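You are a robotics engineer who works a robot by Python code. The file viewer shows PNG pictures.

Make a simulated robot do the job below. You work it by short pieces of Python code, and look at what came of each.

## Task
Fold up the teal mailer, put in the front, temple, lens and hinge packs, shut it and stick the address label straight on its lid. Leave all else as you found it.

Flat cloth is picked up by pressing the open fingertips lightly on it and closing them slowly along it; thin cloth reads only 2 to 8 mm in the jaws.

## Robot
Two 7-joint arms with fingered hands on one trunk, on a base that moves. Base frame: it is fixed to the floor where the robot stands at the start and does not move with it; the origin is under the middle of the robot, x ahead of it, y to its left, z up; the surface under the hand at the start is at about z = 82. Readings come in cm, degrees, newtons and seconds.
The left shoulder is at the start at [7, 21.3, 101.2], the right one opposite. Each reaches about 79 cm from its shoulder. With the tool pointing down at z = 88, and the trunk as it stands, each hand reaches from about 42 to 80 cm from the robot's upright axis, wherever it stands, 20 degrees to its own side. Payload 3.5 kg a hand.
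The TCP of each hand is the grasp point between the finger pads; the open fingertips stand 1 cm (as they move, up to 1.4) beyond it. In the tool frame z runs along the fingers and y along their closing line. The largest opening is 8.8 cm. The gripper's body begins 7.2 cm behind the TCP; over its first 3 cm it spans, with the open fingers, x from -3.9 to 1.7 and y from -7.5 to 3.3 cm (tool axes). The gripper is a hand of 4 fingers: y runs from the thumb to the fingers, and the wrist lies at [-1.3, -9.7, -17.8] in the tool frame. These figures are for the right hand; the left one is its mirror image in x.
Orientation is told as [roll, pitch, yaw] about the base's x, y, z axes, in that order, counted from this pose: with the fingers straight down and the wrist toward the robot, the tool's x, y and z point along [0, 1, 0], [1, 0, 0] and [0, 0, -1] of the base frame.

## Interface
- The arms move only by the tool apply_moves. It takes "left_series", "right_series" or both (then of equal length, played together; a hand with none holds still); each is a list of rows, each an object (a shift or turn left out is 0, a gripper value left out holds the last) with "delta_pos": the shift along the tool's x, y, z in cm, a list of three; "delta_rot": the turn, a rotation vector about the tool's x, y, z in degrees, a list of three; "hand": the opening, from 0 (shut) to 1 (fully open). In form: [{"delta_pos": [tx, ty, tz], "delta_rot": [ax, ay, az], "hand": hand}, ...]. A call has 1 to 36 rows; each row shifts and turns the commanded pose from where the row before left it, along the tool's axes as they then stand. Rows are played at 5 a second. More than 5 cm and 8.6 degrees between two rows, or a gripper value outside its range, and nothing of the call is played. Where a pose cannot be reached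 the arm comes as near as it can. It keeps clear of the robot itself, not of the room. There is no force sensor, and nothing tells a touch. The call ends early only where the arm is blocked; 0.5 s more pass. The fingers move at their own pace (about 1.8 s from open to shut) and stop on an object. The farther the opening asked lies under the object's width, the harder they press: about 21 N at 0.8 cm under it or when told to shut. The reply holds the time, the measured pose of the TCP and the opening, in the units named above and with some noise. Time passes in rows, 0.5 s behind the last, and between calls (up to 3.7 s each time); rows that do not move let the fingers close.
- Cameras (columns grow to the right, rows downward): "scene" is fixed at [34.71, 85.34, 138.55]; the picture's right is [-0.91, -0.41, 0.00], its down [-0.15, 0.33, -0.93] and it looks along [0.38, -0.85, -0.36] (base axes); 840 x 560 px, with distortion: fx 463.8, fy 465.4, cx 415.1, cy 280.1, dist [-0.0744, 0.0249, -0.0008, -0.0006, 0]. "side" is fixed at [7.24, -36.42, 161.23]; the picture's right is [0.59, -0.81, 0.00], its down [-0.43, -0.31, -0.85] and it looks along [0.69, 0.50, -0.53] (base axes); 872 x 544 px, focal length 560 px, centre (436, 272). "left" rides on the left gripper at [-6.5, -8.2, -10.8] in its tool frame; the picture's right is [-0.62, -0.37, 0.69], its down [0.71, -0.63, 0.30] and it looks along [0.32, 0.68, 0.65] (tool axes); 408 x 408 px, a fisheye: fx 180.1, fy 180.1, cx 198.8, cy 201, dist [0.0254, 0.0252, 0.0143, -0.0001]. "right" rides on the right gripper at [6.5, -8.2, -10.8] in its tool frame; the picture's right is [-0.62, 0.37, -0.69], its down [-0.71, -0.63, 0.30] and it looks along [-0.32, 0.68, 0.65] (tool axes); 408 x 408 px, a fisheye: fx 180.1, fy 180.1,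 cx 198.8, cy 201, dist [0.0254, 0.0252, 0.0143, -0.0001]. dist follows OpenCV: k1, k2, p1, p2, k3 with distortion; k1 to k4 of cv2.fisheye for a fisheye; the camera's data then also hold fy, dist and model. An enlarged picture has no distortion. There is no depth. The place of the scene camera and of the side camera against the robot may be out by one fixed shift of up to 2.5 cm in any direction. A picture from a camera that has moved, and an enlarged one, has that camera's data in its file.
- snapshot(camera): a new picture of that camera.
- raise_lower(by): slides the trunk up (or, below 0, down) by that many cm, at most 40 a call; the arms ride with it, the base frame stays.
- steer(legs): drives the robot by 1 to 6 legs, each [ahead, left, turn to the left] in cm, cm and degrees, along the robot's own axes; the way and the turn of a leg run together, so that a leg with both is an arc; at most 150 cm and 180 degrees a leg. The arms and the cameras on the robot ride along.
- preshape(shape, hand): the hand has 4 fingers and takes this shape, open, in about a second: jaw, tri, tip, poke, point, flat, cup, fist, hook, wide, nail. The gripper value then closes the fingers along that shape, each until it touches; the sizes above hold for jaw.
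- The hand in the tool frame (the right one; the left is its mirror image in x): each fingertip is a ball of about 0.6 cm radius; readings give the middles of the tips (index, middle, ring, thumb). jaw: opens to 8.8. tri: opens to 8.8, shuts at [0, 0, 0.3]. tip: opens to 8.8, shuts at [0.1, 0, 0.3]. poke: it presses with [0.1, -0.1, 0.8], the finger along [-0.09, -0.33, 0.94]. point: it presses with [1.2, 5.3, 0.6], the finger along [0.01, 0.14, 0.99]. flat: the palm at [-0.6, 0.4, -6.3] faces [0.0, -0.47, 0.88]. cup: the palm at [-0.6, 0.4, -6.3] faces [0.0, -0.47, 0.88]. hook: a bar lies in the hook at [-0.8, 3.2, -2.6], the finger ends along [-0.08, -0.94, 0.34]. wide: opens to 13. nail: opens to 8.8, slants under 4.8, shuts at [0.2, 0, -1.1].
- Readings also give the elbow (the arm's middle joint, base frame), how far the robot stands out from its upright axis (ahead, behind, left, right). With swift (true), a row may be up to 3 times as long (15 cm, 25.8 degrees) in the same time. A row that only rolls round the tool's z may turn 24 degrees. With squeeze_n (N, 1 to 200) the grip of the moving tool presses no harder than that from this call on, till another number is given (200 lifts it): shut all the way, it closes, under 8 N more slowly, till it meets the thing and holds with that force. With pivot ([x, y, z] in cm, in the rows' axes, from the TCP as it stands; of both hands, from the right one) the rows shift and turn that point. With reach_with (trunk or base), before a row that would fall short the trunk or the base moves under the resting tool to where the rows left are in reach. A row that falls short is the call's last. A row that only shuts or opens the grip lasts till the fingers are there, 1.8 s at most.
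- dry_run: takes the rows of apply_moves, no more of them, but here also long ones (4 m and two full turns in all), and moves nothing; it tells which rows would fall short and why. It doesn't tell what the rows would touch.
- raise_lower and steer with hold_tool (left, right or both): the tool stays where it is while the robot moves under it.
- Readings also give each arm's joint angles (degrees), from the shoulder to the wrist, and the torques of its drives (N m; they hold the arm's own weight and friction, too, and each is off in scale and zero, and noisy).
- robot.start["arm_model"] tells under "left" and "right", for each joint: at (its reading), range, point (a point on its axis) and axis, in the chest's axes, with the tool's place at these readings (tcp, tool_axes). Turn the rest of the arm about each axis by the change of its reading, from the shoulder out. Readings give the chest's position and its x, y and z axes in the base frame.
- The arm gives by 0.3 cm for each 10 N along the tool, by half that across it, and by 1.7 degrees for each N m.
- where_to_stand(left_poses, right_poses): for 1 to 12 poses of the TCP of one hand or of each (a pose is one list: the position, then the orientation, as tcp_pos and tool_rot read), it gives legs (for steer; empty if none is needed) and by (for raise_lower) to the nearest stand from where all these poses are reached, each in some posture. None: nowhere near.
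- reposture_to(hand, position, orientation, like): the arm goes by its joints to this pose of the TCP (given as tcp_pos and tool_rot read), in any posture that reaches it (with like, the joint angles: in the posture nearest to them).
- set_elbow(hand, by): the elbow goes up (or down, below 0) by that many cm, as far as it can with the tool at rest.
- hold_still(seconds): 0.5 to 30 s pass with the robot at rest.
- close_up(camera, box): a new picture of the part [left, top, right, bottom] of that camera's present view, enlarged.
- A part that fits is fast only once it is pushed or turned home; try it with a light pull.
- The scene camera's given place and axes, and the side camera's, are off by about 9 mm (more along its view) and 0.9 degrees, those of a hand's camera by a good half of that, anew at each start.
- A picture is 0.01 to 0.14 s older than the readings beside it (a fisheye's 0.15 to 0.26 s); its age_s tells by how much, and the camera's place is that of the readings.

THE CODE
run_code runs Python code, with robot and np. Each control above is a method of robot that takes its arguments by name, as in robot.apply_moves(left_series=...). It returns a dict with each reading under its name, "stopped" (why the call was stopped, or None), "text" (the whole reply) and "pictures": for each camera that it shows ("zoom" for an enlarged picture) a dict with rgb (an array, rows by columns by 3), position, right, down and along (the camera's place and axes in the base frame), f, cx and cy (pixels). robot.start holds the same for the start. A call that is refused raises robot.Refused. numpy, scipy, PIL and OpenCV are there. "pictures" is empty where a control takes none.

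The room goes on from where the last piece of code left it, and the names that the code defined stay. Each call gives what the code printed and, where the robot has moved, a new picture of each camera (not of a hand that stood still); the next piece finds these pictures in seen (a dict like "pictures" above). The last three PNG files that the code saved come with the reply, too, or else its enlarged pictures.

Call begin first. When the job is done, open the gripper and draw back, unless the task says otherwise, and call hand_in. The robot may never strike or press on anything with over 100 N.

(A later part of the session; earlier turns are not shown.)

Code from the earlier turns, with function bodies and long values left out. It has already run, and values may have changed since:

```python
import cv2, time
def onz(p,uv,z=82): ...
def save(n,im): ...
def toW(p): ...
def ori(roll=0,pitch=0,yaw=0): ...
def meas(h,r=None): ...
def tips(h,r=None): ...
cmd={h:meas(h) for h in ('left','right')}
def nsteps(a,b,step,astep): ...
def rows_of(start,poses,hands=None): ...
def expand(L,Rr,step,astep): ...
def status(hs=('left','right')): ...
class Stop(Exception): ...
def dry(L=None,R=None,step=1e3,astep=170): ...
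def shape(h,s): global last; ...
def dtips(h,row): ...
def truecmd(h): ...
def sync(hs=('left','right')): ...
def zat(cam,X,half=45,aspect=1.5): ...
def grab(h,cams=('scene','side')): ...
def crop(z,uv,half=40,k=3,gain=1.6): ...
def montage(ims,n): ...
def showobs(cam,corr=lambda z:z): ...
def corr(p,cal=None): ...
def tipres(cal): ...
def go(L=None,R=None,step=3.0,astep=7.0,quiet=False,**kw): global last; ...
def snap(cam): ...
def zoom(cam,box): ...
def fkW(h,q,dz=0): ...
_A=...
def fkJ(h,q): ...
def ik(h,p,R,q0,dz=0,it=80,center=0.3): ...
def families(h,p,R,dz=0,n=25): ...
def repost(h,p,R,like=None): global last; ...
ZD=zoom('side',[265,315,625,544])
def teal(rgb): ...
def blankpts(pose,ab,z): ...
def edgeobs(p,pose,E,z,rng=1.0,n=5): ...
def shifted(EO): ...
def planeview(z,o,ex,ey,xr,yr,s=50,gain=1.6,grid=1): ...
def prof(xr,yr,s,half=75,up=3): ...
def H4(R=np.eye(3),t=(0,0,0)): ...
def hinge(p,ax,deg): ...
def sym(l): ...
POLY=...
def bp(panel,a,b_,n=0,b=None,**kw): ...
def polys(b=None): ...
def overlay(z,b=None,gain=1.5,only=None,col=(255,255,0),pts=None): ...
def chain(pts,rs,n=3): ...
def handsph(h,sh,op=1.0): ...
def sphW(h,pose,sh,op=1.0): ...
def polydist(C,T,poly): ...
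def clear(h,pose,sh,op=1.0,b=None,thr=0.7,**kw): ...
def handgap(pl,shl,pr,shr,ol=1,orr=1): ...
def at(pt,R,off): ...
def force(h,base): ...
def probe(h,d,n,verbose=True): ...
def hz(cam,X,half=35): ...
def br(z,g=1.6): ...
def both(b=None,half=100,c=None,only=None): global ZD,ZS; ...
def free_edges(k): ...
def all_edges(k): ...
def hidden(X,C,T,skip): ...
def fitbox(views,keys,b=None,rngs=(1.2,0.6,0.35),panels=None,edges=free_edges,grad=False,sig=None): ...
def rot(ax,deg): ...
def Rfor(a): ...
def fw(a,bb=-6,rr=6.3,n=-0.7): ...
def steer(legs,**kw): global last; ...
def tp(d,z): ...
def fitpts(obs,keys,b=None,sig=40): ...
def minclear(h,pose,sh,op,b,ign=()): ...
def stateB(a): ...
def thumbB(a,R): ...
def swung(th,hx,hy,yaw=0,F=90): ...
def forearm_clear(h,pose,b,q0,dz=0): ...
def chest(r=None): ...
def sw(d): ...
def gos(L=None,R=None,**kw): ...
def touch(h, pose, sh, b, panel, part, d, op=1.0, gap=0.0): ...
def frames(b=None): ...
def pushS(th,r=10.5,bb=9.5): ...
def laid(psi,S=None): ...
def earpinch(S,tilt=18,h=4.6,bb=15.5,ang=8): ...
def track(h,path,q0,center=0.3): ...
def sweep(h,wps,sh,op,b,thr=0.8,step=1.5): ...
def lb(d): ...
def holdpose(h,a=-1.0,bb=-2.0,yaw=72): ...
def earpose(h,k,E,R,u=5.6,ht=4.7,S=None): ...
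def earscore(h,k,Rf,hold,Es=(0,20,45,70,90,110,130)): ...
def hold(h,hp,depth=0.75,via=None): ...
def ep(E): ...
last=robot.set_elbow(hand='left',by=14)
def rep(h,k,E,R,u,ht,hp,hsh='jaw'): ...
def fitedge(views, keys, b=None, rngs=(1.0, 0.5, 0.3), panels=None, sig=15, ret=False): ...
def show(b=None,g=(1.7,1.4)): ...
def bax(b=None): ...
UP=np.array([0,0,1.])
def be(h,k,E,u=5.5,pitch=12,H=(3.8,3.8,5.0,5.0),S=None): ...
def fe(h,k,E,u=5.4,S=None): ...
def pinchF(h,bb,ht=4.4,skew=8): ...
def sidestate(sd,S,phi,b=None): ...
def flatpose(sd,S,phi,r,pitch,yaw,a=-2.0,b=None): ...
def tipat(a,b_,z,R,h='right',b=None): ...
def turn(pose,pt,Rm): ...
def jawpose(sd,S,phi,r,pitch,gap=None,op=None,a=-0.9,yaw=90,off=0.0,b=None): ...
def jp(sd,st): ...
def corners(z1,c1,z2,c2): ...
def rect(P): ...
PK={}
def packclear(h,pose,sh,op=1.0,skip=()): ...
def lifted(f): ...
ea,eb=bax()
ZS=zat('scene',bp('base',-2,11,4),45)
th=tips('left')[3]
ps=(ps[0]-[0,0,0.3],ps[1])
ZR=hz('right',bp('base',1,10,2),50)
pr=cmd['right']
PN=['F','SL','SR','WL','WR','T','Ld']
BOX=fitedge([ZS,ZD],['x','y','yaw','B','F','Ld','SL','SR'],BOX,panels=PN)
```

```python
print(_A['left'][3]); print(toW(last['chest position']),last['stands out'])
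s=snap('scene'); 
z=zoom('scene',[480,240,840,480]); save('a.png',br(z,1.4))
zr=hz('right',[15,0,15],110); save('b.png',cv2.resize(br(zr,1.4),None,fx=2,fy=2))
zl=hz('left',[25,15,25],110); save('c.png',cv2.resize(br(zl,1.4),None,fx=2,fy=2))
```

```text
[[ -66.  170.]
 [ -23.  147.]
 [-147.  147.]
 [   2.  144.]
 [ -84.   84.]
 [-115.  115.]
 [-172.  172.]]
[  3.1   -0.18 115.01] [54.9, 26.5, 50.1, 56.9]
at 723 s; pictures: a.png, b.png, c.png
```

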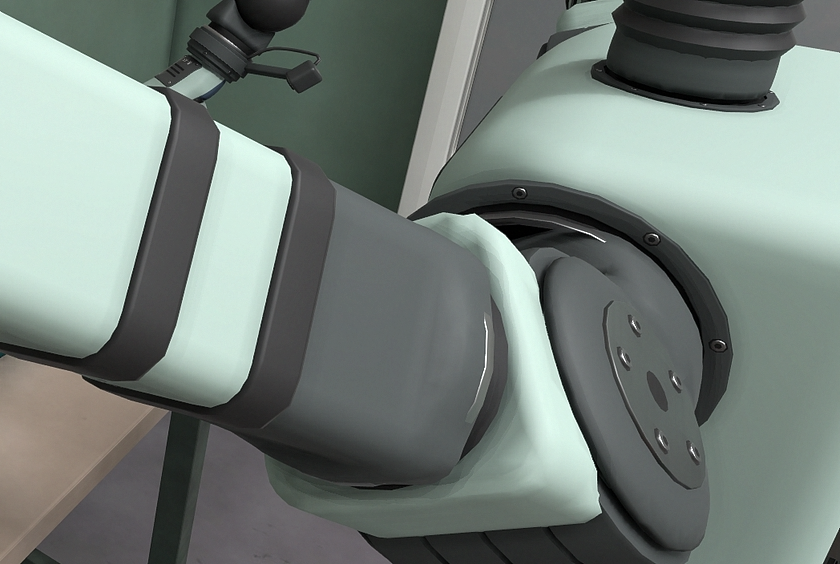

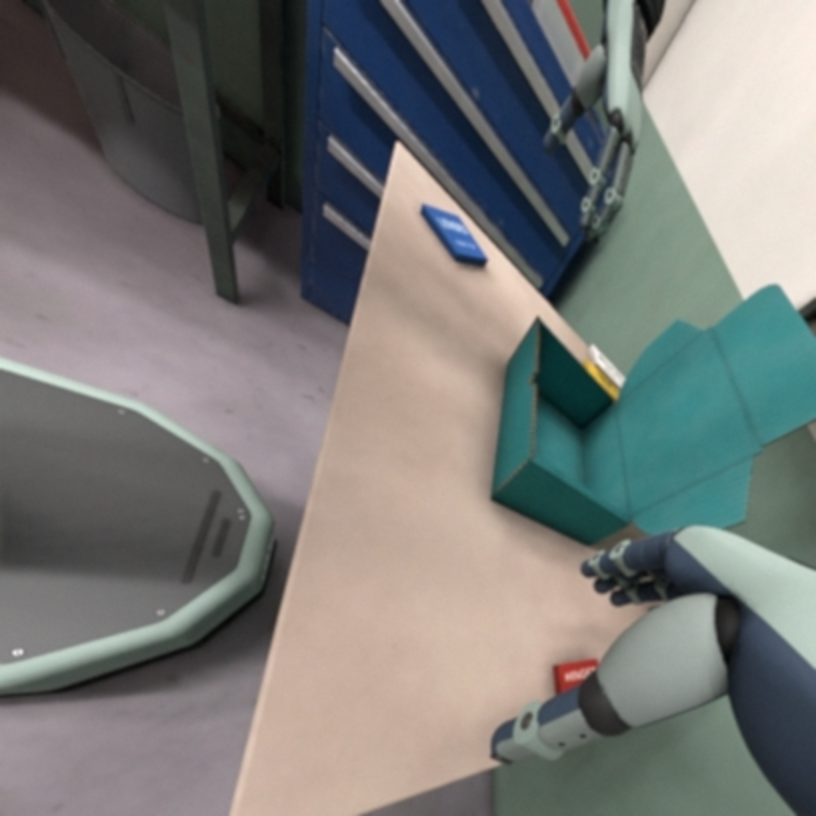

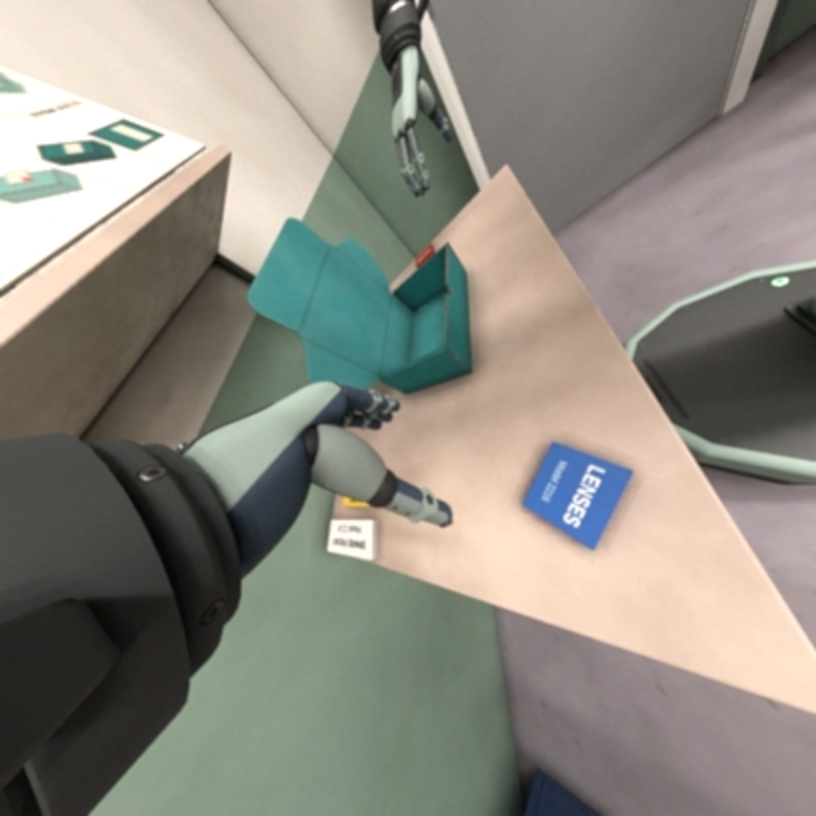

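```python
for zz in (10,20,30):
    print(zz,[np.round(onz(corr(zr),np.array(u)/2,zz)[:2]).tolist() for u in [(0,360),(135,400),(235,460),(275,525),(262,585),(190,640),(0,690)]])
    print('   ',[np.round(onz(corr(zl),np.array(u)/2,zz)[:2]).tolist() for u in [(815,262),(735,277),(665,308),(627,350),(690,455),(815,480)]])
def stand(x,y,hd,z=115): return (np.array([x,y,z],float),rot([0,0,1],hd))
def gpose(k,dx=0,roll=0,flip=0,z=82.95,h='left'):
    d=PK[k]; u=rot([0,0,1],d['yaw'])@np.array([1,0,0.]); p=d['c']+dx*u; p[2]=z
    R=rot(np.cross(UP,u),-roll)@ori(0,0,d['yaw']-90+flip)
    return at(p,R,(0,0,0.3))
for st in [(12,12,-25),(10,10,-30),(8,8,-35),(12,5,-35),(14,8,-20)]:
    CH=stand(*st); out=[]
    for nm,ps in [('F',gpose('front',-1.5,10)),('Fup',(gpose('front',-1.5,10)[0]+[0,0,10],gpose('front',-1.5,10)[1])),('T',gpose('temple',-1,10)),('box',(np.array([59,-4,83.2]),ori(0,0,-7))),('over',(np.array([58,-4,93]),ori(0,0,-7)))]:
        q,e,m,P=ik('left',ps[0],ps[1],[110,20,30,70,0,-40,-90]); out.append((nm,np.round(q).astype(int).tolist(),round(e,1),round(m)))
    print(st); [print('   ',o) for o in out]
CH=None
```

```text
10 [[-11.0, 34.0], [3.0, 35.0], [18.0, 27.0], [27.0, 11.0], [28.0, -5.0], [20.0, -18.0], [4.0, -25.0]]
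    [[-19.0, -29.0], [-9.0, -34.0], [6.0, -33.0], [19.0, -22.0], [21.0, 17.0], [6.0, 25.0]]
20 [[-6.0, 27.0], [6.0, 28.0], [20.0, 21.0], [28.0, 7.0], [29.0, -8.0], [22.0, -19.0], [8.0, -26.0]]
    [[-12.0, -23.0], [-4.0, -28.0], [10.0, -27.0], [22.0, -17.0], [23.0, 18.0], [10.0, 25.0]]
30 [[-1.0, 20.0], [10.0, 21.0], [22.0, 14.0], [29.0, 2.0], [30.0, -11.0], [24.0, -21.0], [11.0, -27.0]]
    [[-6.0, -17.0], [2.0, -22.0], [13.0, -21.0], [24.0, -12.0], [25.0, 19.0], [13.0, 25.0]]
(12, 12, -25)
    ('F', [103, 53, 9, 52, -28, -50, -94], 0.0, 50)
    ('Fup', [127, 52, -3, 62, -21, -55, -95], 0.0, 43)
    ('T', [114, 47, 2, 71, -24, -37, -98], 0.0, 56)
    ('box', [110, -3, 46, 101, 61, 20, 31], 0.0, 20)
    ('over', [128, -2, 50, 110, 61, 7, 34], 0.0, 21)
(10, 10, -30)
    ('F', [96, 61, 17, 41, -29, -57, -94], 0.0, 39)
    ('Fup', [127, 59, -5, 53, -25, -61, -93], 0.0, 43)
    ('T', [114, 55, -2, 66, -27, -42, -98], 0.0, 56)
    ('box', [113, 4, 39, 108, 57, 23, 33], 0.0, 27)
    ('over', [130, 6, 43, 116, 58, 10, 34], 0.0, 26)
(8, 8, -35)
    ('F', [81, 67, 39, 27, -18, -69, -105], 0.0, 25)
    ('Fup', [121, 67, 0, 40, -26, -70, -93], 0.0, 38)
    ('T', [113, 62, -3, 58, -30, -48, -97], 0.0, 54)
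    ('box', [116, 12, 32, 114, 53, 26, 32], 0.0, 30)
    ('over', [134, 14, 36, 122, 56, 13, 33], 0.0, 22)
(12, 5, -35)
    ('F', [103, 74, 9, 43, -32, -61, -99], 0.0, 41)
    ('Fup', [137, 68, -27, 48, -46, -64, -82], 0.0, 33)
    ('T', [125, 62, -23, 68, -39, -42, -97], 0.0, 45)
    ('box', [118, 9, 30, 125, 55, 30, 44], 0.0, 19)
    ('over', [137, 13, 36, 134, 58, 16, 43], 0.0, 10)
(14, 8, -20)
    ('F', [101, 51, 11, 49, -30, -52, -95], 0.0, 47)
    ('Fup', [124, 50, 0, 60, -24, -57, -95], 0.0, 46)
    ('T', [113, 45, 2, 71, -26, -39, -99], 0.0, 57)
    ('box', [111, -5, 47, 108, 62, 24, 34], 0.0, 18)
    ('over', [129, -3, 52, 117, 62, 10, 36], 0.0, 20)
at 723 s; pictures: none, as the robot has not moved
```

```python
gos(L=[(np.array([60,30,95.]),ori(0,0,-72))],quiet=True)
def goto(x,y,hd,**kw):
    c,Rc=chest(); h0=np.degrees(np.arctan2(Rc[1,0],Rc[0,0])); d=rot([0,0,1],-h0)@np.array([x-c[0],y-c[1],0])
    legs=[]
    if np.linalg.norm(d)>0.3: legs.append([float(d[0]),float(d[1]),0.0])
    if abs(hd-h0)>0.5: legs.append([0.0,0.0,float(hd-h0)])
    steer(legs,**kw); print(last['text'].split('clock')[0])
goto(11.5,10,-25,hold_tool='both')
print(chest())
```

```text
None [23.98, 38.69, -31.9] [ 11.23  10.09 114.83]
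left pos [59.86 30.51 95.01] rpy [ -0.1  -0.1 -71.7] err [ 0.05 -0.01 -0.09] [ 0.12 -0.08 -0.04] w 8.32 q [163  61   0 114  22 -28 -99]
right pos [ 46.35 -30.36  94.77] rpy [ 0.2  0.1 50.8] err [-0.    0.03  0.06] [0.02 0.02 0.02] w 8.07 q [ 132   74   47  106   51  -29 -115]

(array([ 11.22,  10.08, 114.83]), array([[ 0.97,  0.24,  0.  ],
       [-0.24,  0.97, -0.  ],
       [-0.  ,  0.  ,  1.  ]]))
at 734 s; pictures: scene, right, left, side
```

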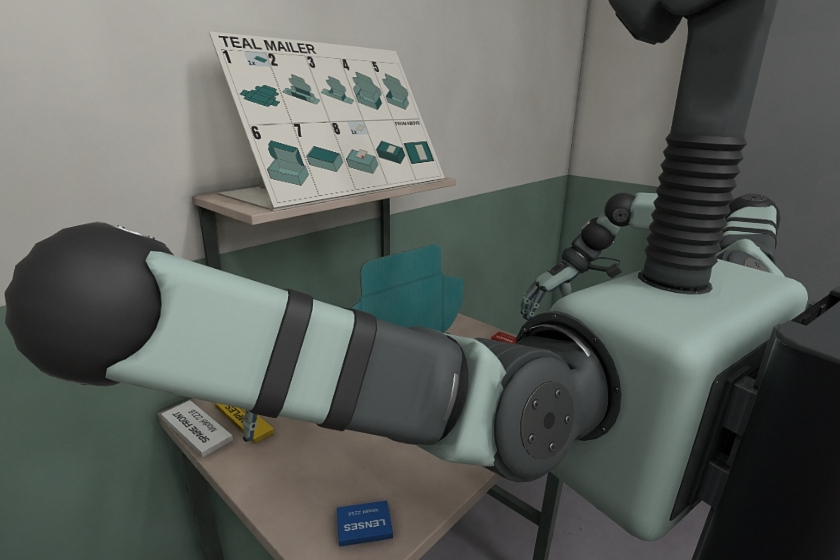

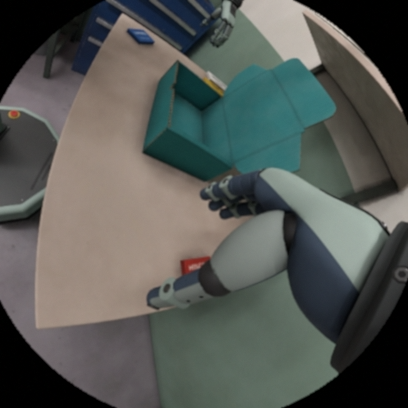

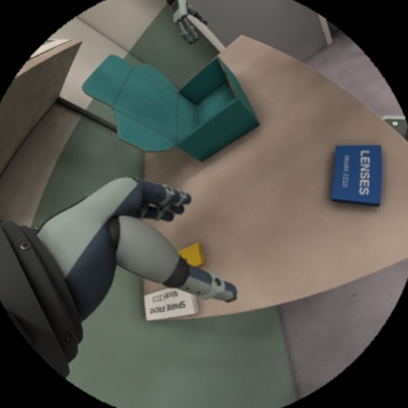

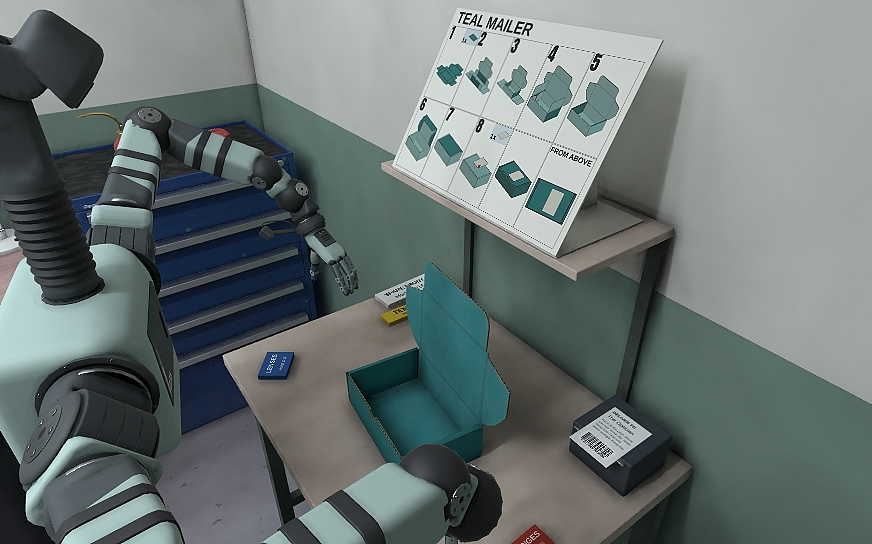

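```python
gos(L=[(np.array([68,33,92.]),ori(0,0,-80))],quiet=True)
goto(11.3,10,-25,hold_tool='both'); print(chest()[1][:,0])
g=gpose('front',-1.0,6)
print(dry(L=[(g[0]+[0,0,5],g[1]),g,(g[0]+[0,0,10],g[1])])[:300]); print(packclear('left',g,'jaw',0.8,skip=['front']))
```

```text
None [24.02, 38.51, -43.3] [ 11.26  10.09 114.78]
left pos [68.18 32.52 91.83] rpy [ -0.2  -0.1 -80.4] err [ 0.05 -0.15 -0.1 ] [0.01 0.03 0.05] w 8.32 q [ 163   64  -14   93   19  -44 -113]
right pos [ 46.12 -30.6   94.68] rpy [ 0.2  0.2 50.5] err [-0.03 -0.01 -0.03] [-0.07  0.02 -0.04] w 8.07 q [ 121   54   51   98   39  -34 -110]

[ 0.9  -0.43 -0.  ]
every row is in reach
left fingertips at the last pose, as now bent (base frame): [[96.0, 35.1, 93.0], [97.4, 34.7, 92.9], [98.7, 34.3, 93.5], [99.1, 44.6, 93.1]]
{'lens': (27.7, 'cam'), 'temple': (0.7, 'index')}
at 743 s; pictures: scene, left, side
```

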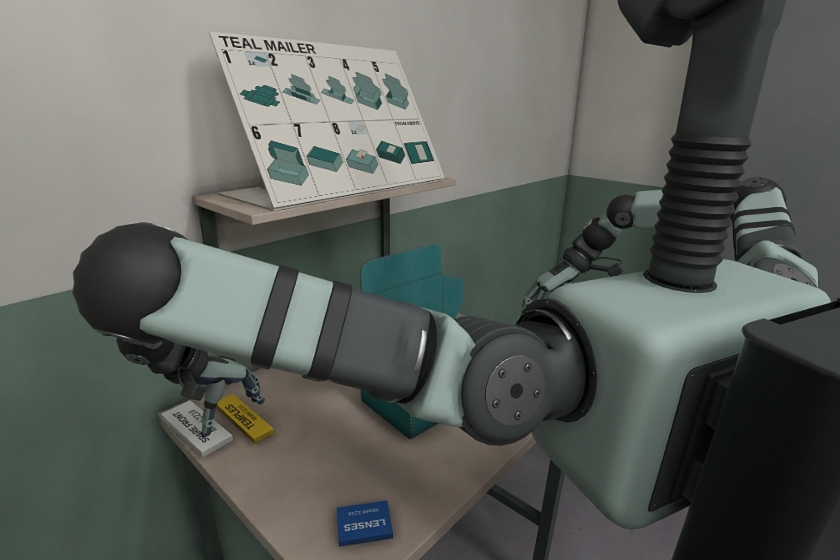

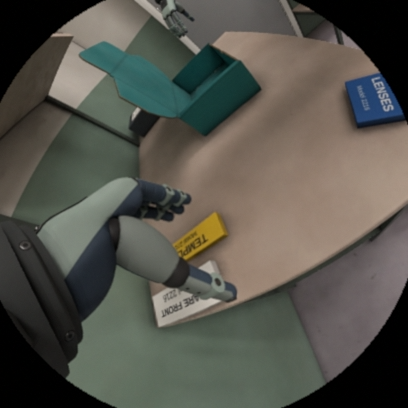

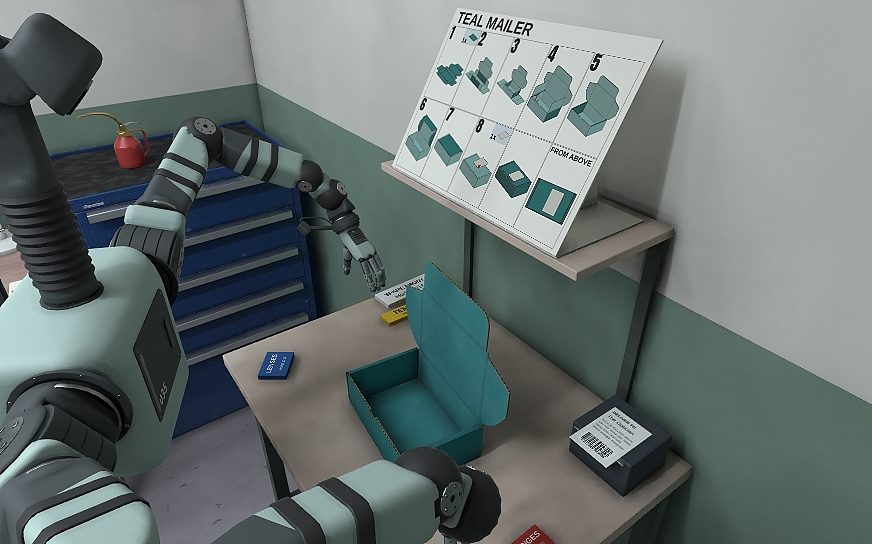

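```python
g=gpose('front',-0.5,0)
gos(L=[(g[0]+[0,0,5],g[1],0.8),(g[0]+[0,0,1.6],g[1])],step=2.5); print(tips('left'),g[0])
zl=hz('left',PK['front']['c'],70)
def packpts(k):
    d=PK[k]; Rz=rot([0,0,1],d['yaw']); return [d['c']+Rz@np.array([sx*d['L']/2,sy*d['W']/2,0]) for sx in (-1,1) for sy in (-1,1)]
save('a.png',cv2.resize(overlay(zl,BOX,1.2,only=[],pts=packpts('front')+packpts('temple')),None,fx=2,fy=2))
z=zat('scene',[80,32,84],45); save('b.png',br(z,1.4))
```

```text
left pos [81.34 33.89 84.52] rpy [ -0.1   0.1 -87. ] err [ 0.08 -0.35 -0.33] [0.09 0.1  0.13] w 7.23 q [  81   47   41   15   -2  -82 -107]
[[81.05 29.73 84.13]
 [82.39 29.77 84.19]
 [83.83 29.85 84.6 ]
 [81.15 38.12 84.2 ]] [81.26 34.24 83.25]
at 749 s; pictures: scene, left, side, a.png, b.png
```

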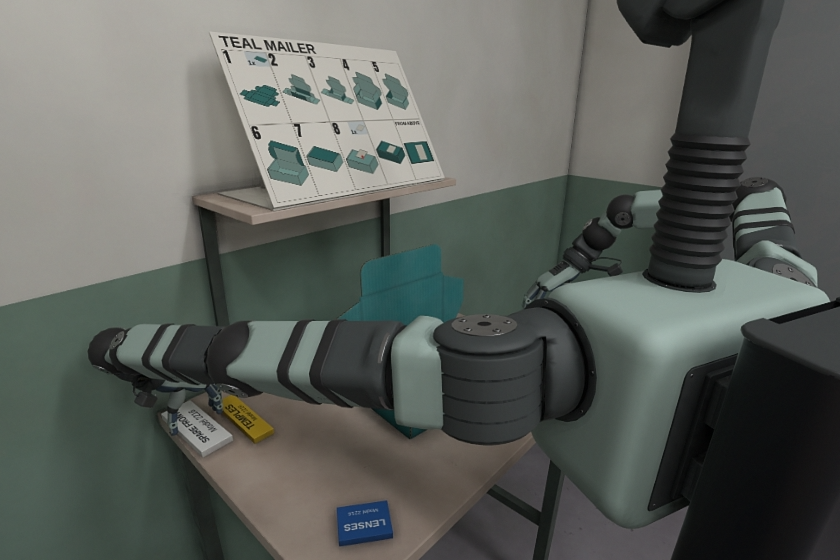

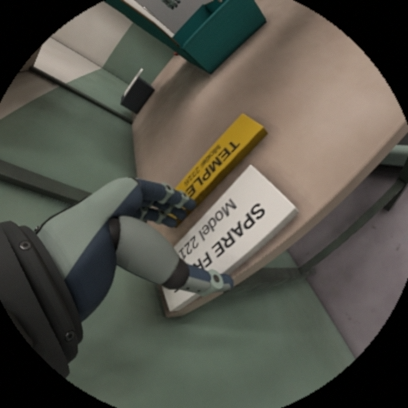

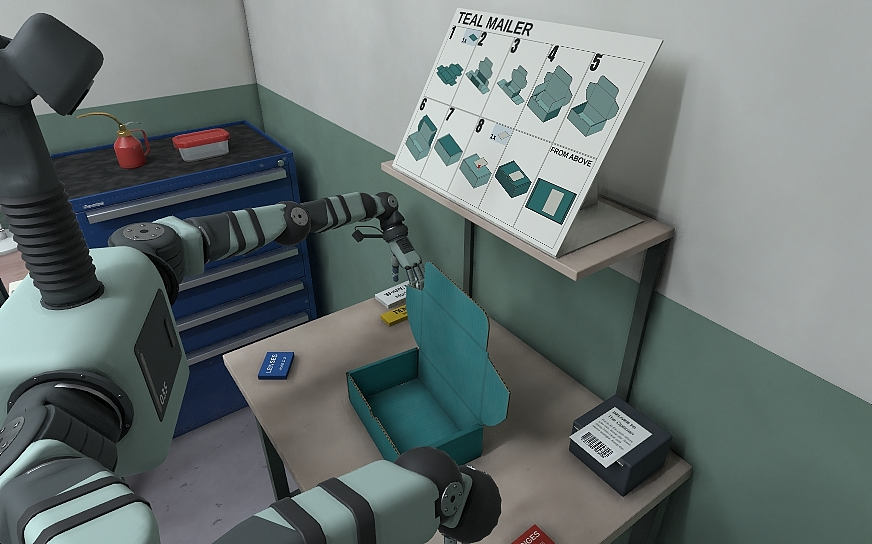

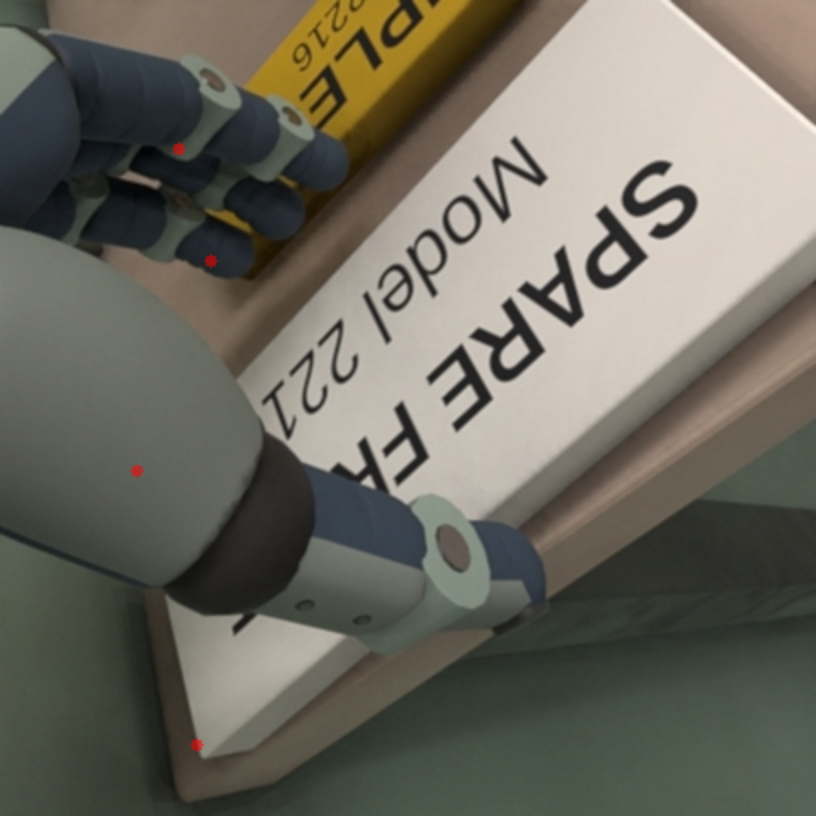

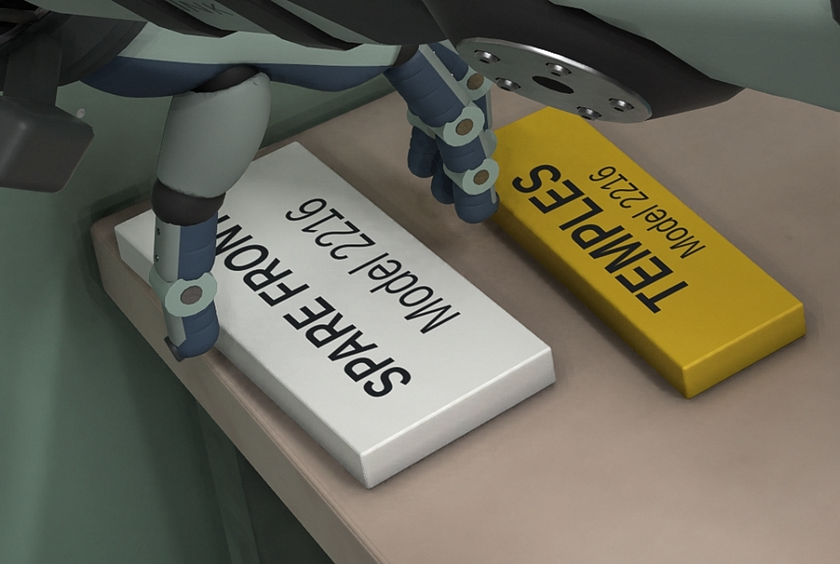

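```python
g=gpose('front',-1.2,0)
gos(L=[(g[0]+[0,0.3,1.6],g[1]),(g[0]+[0,0.3,0.3],g[1])],step=0.6); print(tips('left'))
dz=82.88-tips('left')[[0,1,3],2].mean()
if abs(dz)>0.08: go(L=[(cmd['left'][0]+[0,0,dz],None)],quiet=True); print(tips('left'))
go(L=[(None,None,0.0),(None,None,0.0)],squeeze_n=10); print(last['left_fingertips'])
GP=meas('left')
gos(L=[(cmd['left'][0]+[0,0,1.5],None),(cmd['left'][0]+[-2,0,5],None)],step=0.8)
z=zat('scene',[79,32,86],50); save('b.png',br(z,1.4))
```

```text
left pos [80.74 34.3  83.52] rpy [ -0.1   0.1 -87. ] err [ 0.19 -0.21 -0.03] [0.09 0.1  0.13] w 7.25 q [  84   50   38   22   -4  -77 -106]
[[80.3  30.1  83.1 ]
 [81.8  30.18 83.19]
 [83.24 30.25 83.6 ]
 [80.55 38.53 83.2 ]]
[[80.32 30.15 82.69]
 [81.82 30.23 82.78]
 [83.25 30.3  83.19]
 [80.57 38.57 82.79]]
left pos [80.75 34.33 83.12] rpy [ -0.1   0.1 -87. ] err [ 0.2  -0.17 -0.15] [0.09 0.1  0.13] w 5.28 q [  81   49   40   19   -4  -78 -106]
[[-0.46, 3.3, 0.34], [0.94, 3.3, 0.33], [2.25, 3.19, -0.08], [-0.2, -3.25, 0.3]]
left pos [78.61 34.46 88.12] rpy [ -0.1   0.1 -87. ] err [ 0.05 -0.05 -0.15] [0.09 0.1  0.13] w 5.3 q [ 110   56   17   48   -4  -68 -104]
at 759 s; pictures: scene, left, side, b.png
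```

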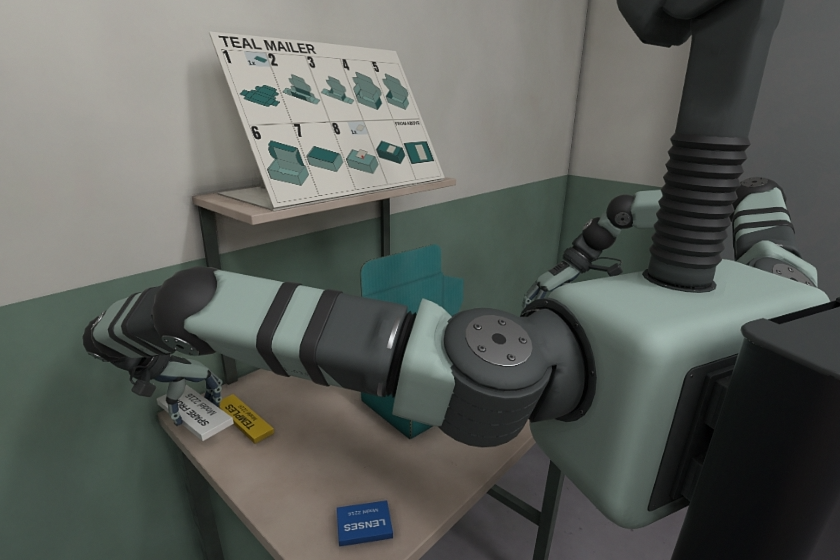

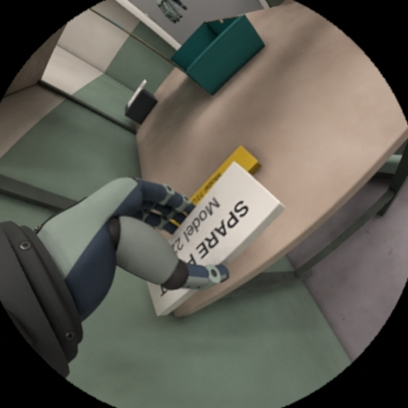

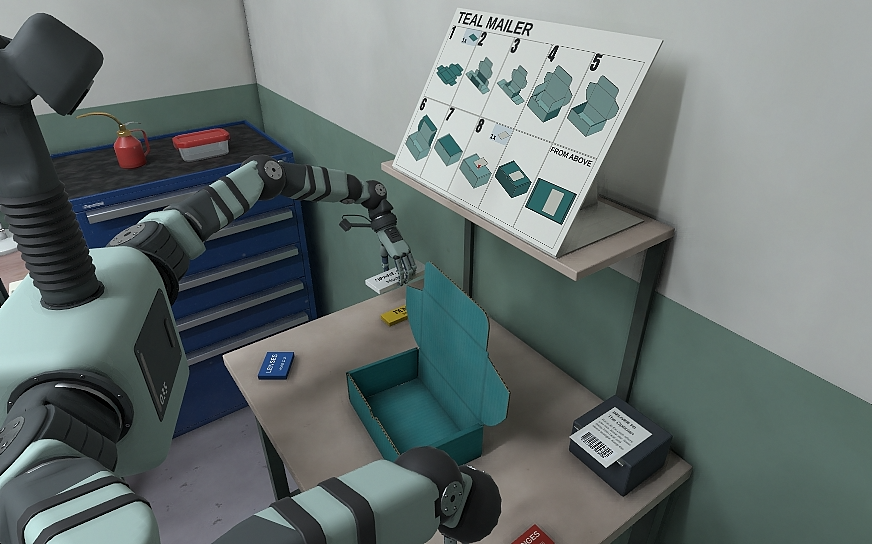

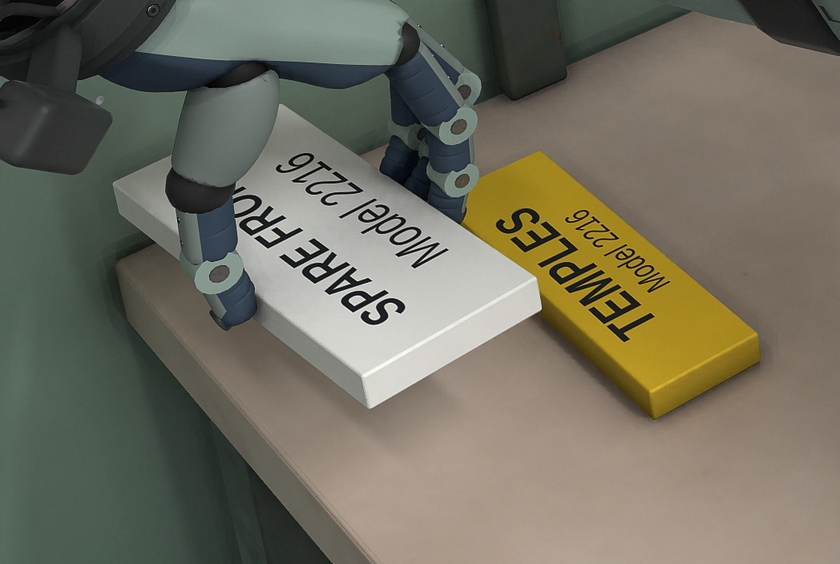

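```python
def held(k,gp):
    d=PK[k]; Rz=rot([0,0,1],d['yaw']); H=d['top']-82.1
    P=np.array([d['c']+Rz@np.array([x*d['L']/2,y*d['W']/2,-z*H]) for x in np.linspace(-1,1,9) for y in (-1,0,1) for z in (0,1)])
    return (P-gp[0])@gp[1]
def heldsweep(h,wps,HP,b=None):
    out,_=expand(wps if h=='left' else None,wps if h=='right' else None,1.0,5); T=frames(b); w={}
    for ps in out[h]:
        C=ps[0]+HP@ps[1].T
        for k in POLY:
            if k[0] in 'EUS': continue
            w[k]=min(w.get(k,9),round(float(polydist(C,T[k],POLY[k]).min()),1))
    return {k:v for k,v in w.items() if v<2}
HP=held('front',GP); ea,eb=bax()
Rb=ori(0,0,BOX['yaw'])
def inbox(a,b_,z,R=None): p=bp('base',a,b_); p[2]=z; return (p,Rb if R is None else R)
wp=[(np.array([66,31,91.]),ori(0,0,-75)),(np.array([58,17,92.]),ori(0,0,-40)),inbox(0,3,92,ori(0,0,-15)),inbox(0.5,-1,92)]
dn=[inbox(1.2,-1,88),inbox(1.4,-1,83.6)]
print(heldsweep('left',wp+dn,HP),sweep('left',wp+dn,'jaw',0.72,BOX,thr=1.2))
print(dry(L=wp+dn)[:200])
gos(L=wp,step=2.5,astep=6)
both(half=90)
BOX=fitedge([ZS,ZD],['x','y','yaw','B','F','Ld'],BOX,panels=PN); show()
```

```text
{'base': 0.2, 'F': 1.4, 'IL': 1.2} {'index-base': 0.4, 'mid-base': 0.4, 'ring f-base': 0.4, 'thumb-base': 0.4, 'index-table': 0.6, 'mid-table': 0.6, 'ring f-table': 0.6, 'thumb-table': 0.6}
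every row is in reach
left fingertips at the last pose, as now bent (base frame): [[67.7, 7.8, 83.2], [68.3, 9.0, 83.3], [68.9, 10.3, 83.6], [61.9, 11.0, 83.3]]
left pos [57.88 -4.71 92.14] rpy [ 0.   0.2 -7.2] err [-0.09 -0.1   0.14] [ 0.02  0.2  -0.13] w 5.31 q [138 -12  35 114  42   4  41]
{'x': 57.6, 'y': -3.5, 'yaw': -7.0, 'B': 88.9, 'F': 90.8, 'Ld': -2.3} F:25/25 SL:24/24 WL:23/23 T:7/7 SR:8/8 WR:20/20
at 767 s; pictures: scene, left, side, a.png, b.png
```

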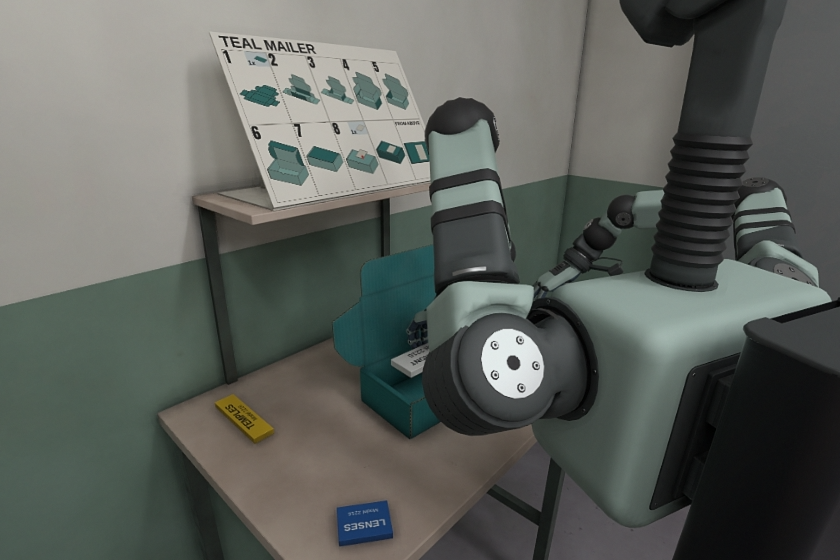

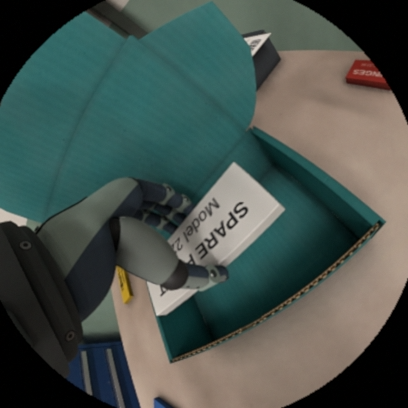

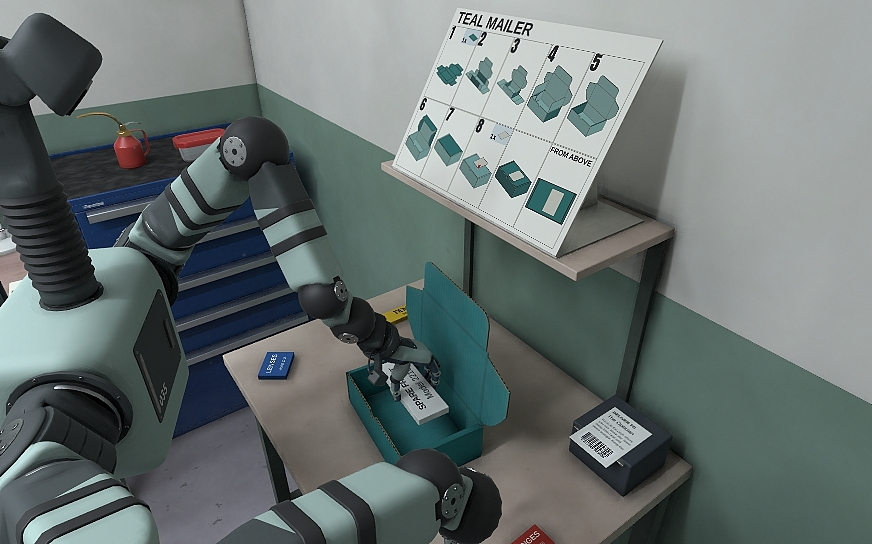

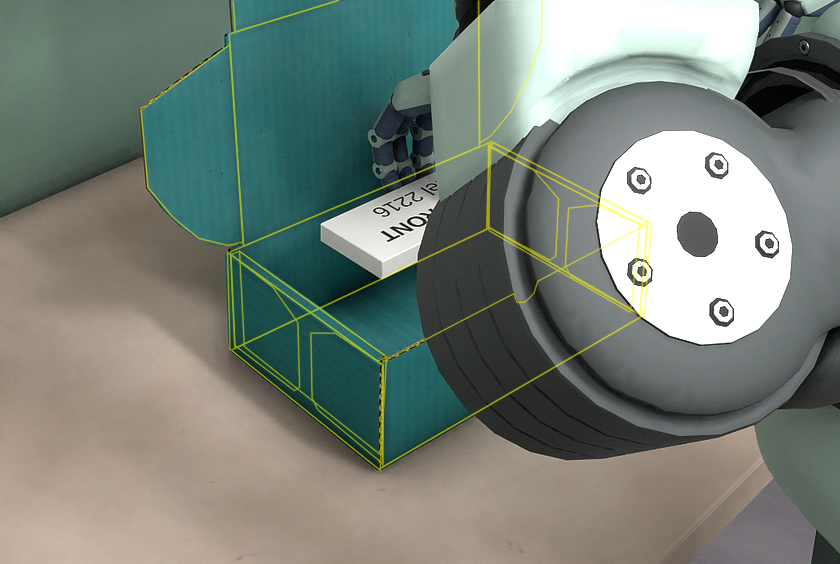

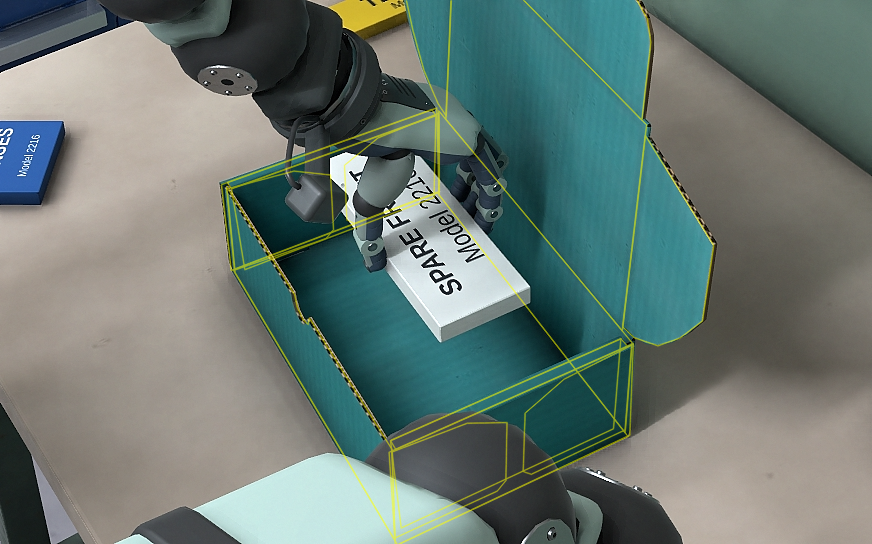

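```python
dn=[inbox(1.3,-1,88),inbox(1.9,-1,84.2),inbox(1.9,-1,83.35)]
print(sweep('left',dn,'jaw',0.74,BOX,thr=0.9))
gos(L=dn,step=1.2)
go(L=[(None,None,0.73),(None,None,0.73)]); 
gos(L=[inbox(1.5,-1,86.0),inbox(0.5,-1,86.0)+(0.0,),(None,None,0.0),inbox(-3.1,-0.8,86.0)],step=1.5,quiet=True)
print(clear('left',inbox(-3.1,-0.8,83.5),'jaw',0.0,thr=1.5))
z=zat('side',bp('base',0,0,2),60); save('b.png',br(z,1.5))
```

```text
{'index-B': 0.7, 'mid-B': 0.7, 'ring f-B': 0.7, 'index-base': 0.1, 'mid-base': 0.1, 'ring f-base': 0.1, 'thumb-base': 0.2, 'index-table': 0.3, 'mid-table': 0.3, 'ring f-table': 0.3, 'thumb-table': 0.4}
left pos [59.34 -4.89 83.43] rpy [-0.2  0.1 -7. ] err [-0.03 -0.13  0.08] [-0.19  0.12  0.07] w 5.33 q [119 -11  32 105  46  15  38]
left pos [59.35 -4.94 83.44] rpy [ 0.   0.  -7.1] err [-0.01 -0.18  0.09] [ 0.    0.   -0.03] w 6.47 q [119 -11  32 105  46  15  38]
{'index-base': 0.2, 'mid-base': 0.2, 'ring f-base': 0.2, 'thumb-base': 0.2, 'thumb-F': 0.4, 'index-table': 0.4, 'mid-table': 0.4, 'ring f-table': 0.4, 'thumb-table': 0.4}
at 776 s; pictures: scene, left, side, b.png
```

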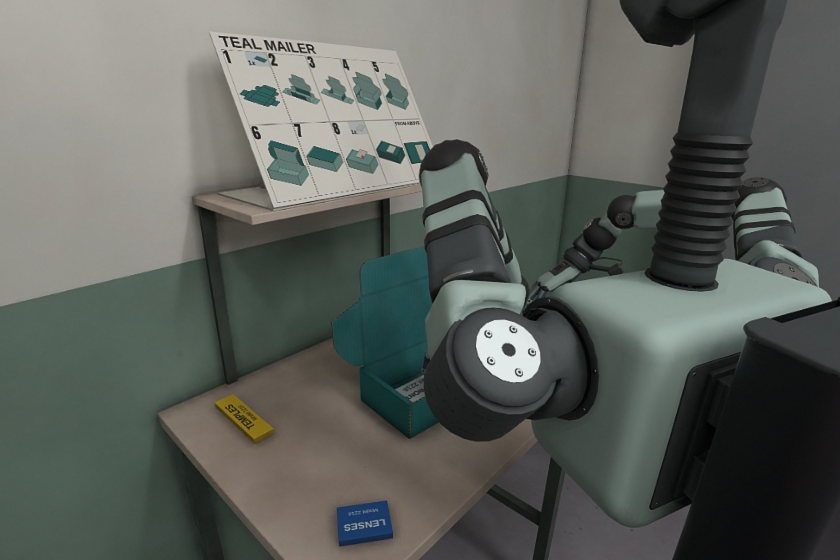

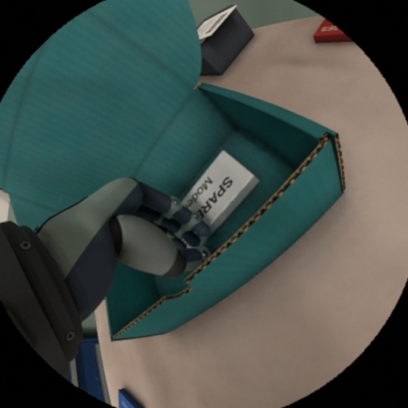

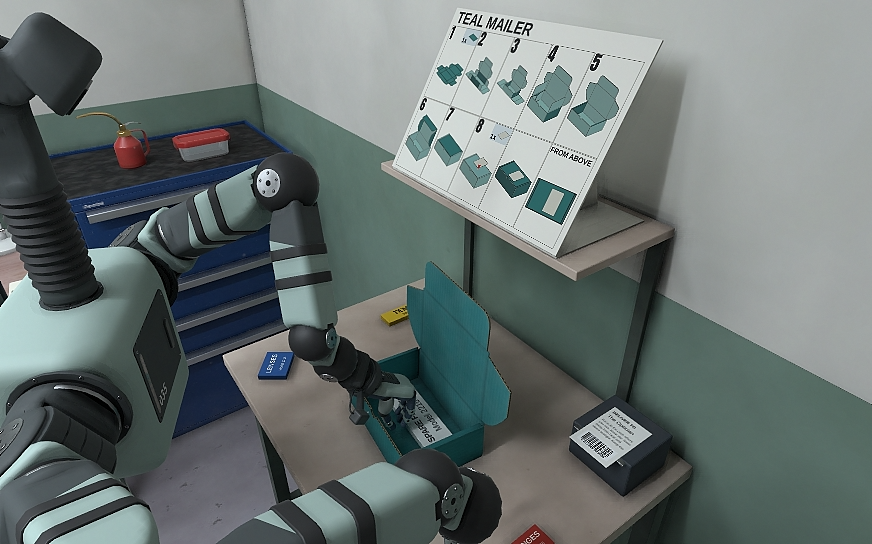

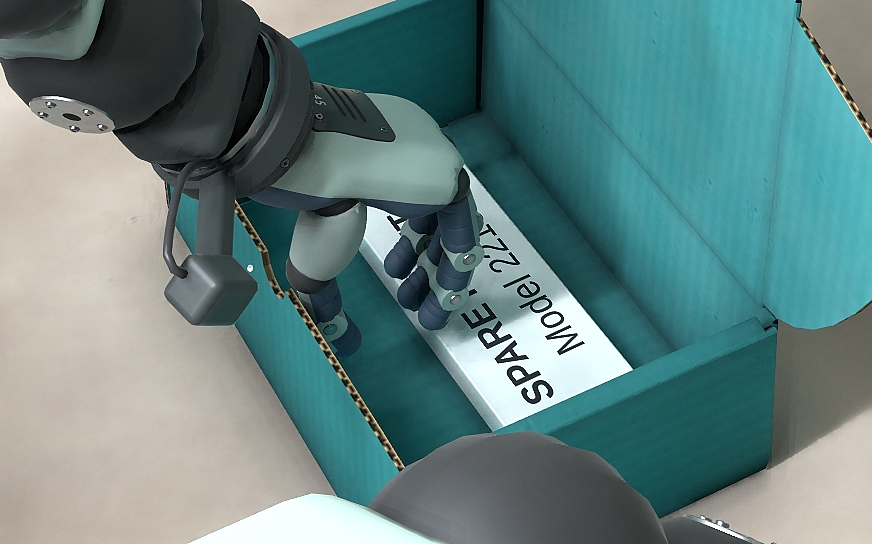

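```python
go(L=[(None,None,0.0),(None,None,0.0)],squeeze_n=200); print(last['left_fingertips'])
z=zat('side',bp('base',0,0,2),60); save('b.png',br(z,1.5))
```

```text
left pos [54.38 -4.24 85.88] rpy [ 0.   0.1 -7.1] err [-0.04 -0.29 -0.12] [ 0.01  0.1  -0.03] w 0.01 q [125 -13  39 116  52  15  48]
[[-0.51, -0.16, 0.17], [1.12, 0.06, 0.25], [2.31, 0.34, 0.0], [0.1, 0.13, 0.04]]
at 780 s; pictures: scene, side, b.png
```

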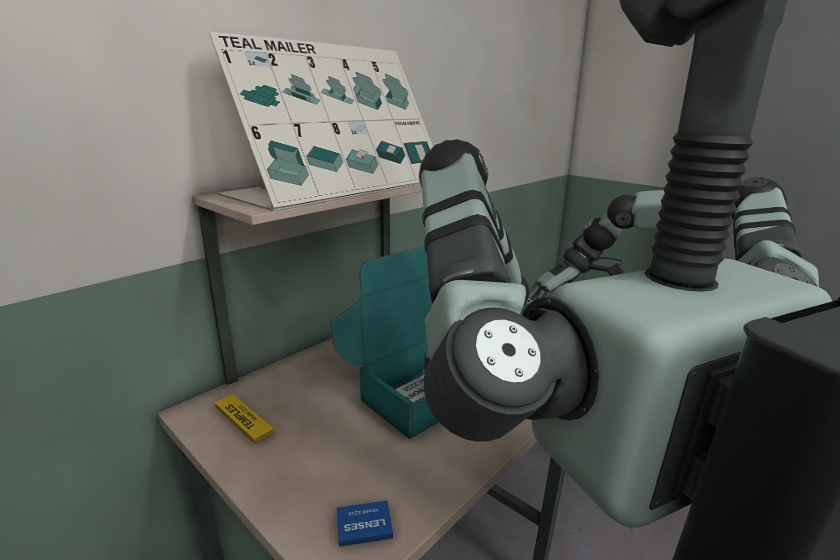

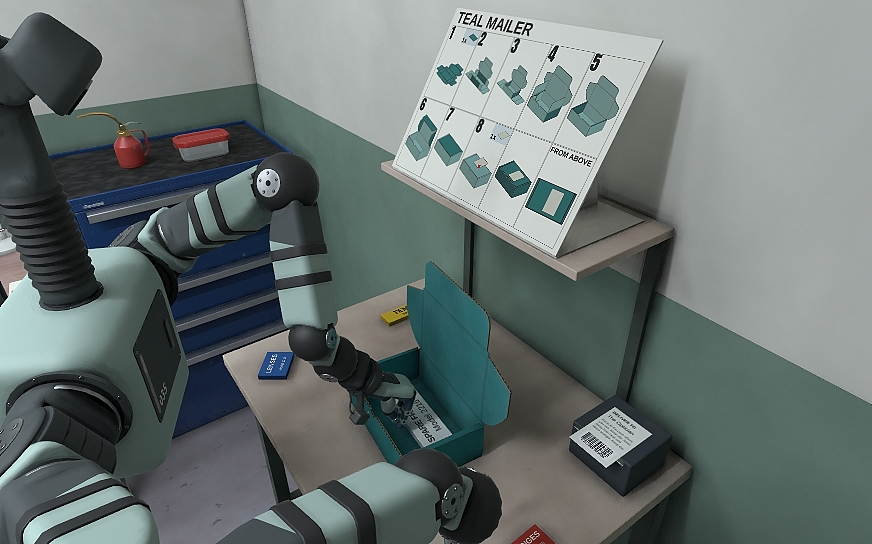

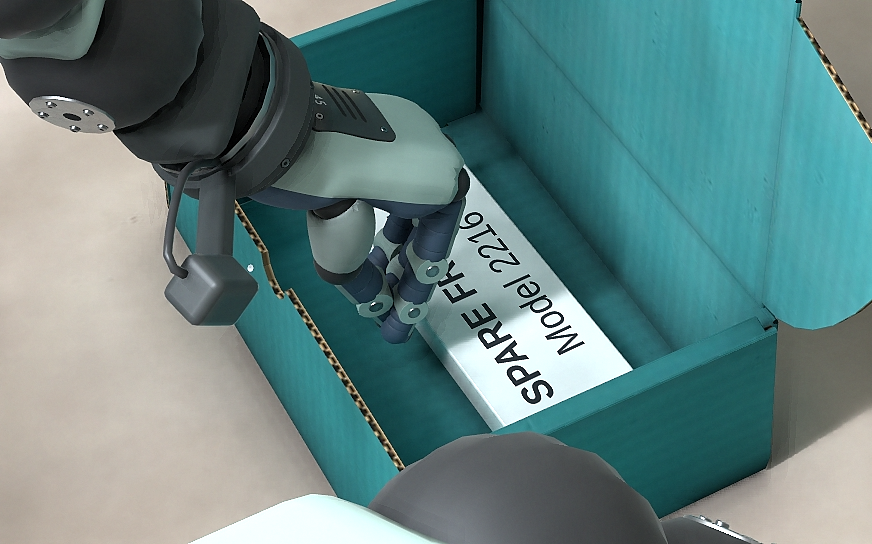

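```python
gos(L=[inbox(-2.9,-0.6,85.5),inbox(-2.9,-0.6,83.6),inbox(-0.3,-0.6,83.6),inbox(-1.5,-0.6,84.0)],step=0.6,quiet=True)
g=gpose('temple',-1.0,0)
wp=[inbox(-1.5,-0.6,92),inbox(0,3,92,ori(0,0,-15)),(np.array([58,17,92.]),ori(0,0,-40),0.62),(np.array([66,29,91.]),ori(0,0,-80)),(g[0]+[0,0,5],g[1]),(g[0]+[0,0.2,1.8],g[1])]
print(sweep('left',wp[1:],'jaw',0.62,BOX,thr=1.2))
gos(L=wp,step=2.5,astep=6); print(tips('left'),g[0])
z=zat('side',bp('base',0,0,2),60); save('b.png',br(z,1.5))
z=zat('scene',[78,27,84],45); save('a.png',br(z,1.4))
```

```text
{}
left pos [77.02 26.97 84.89] rpy [ -0.1  -0.2 -90.5] err [-0.09 -0.   -0.16] [-0.2   0.1   0.03] w 5.36 q [109  50  11  58 -18 -56 -93]
[[76.47 23.65 84.54]
 [77.96 23.64 84.48]
 [79.22 23.52 84.92]
 [77.05 30.23 84.69]] [77.11 26.77 83.25]
at 793 s; pictures: scene, left, side, b.png, a.png
```

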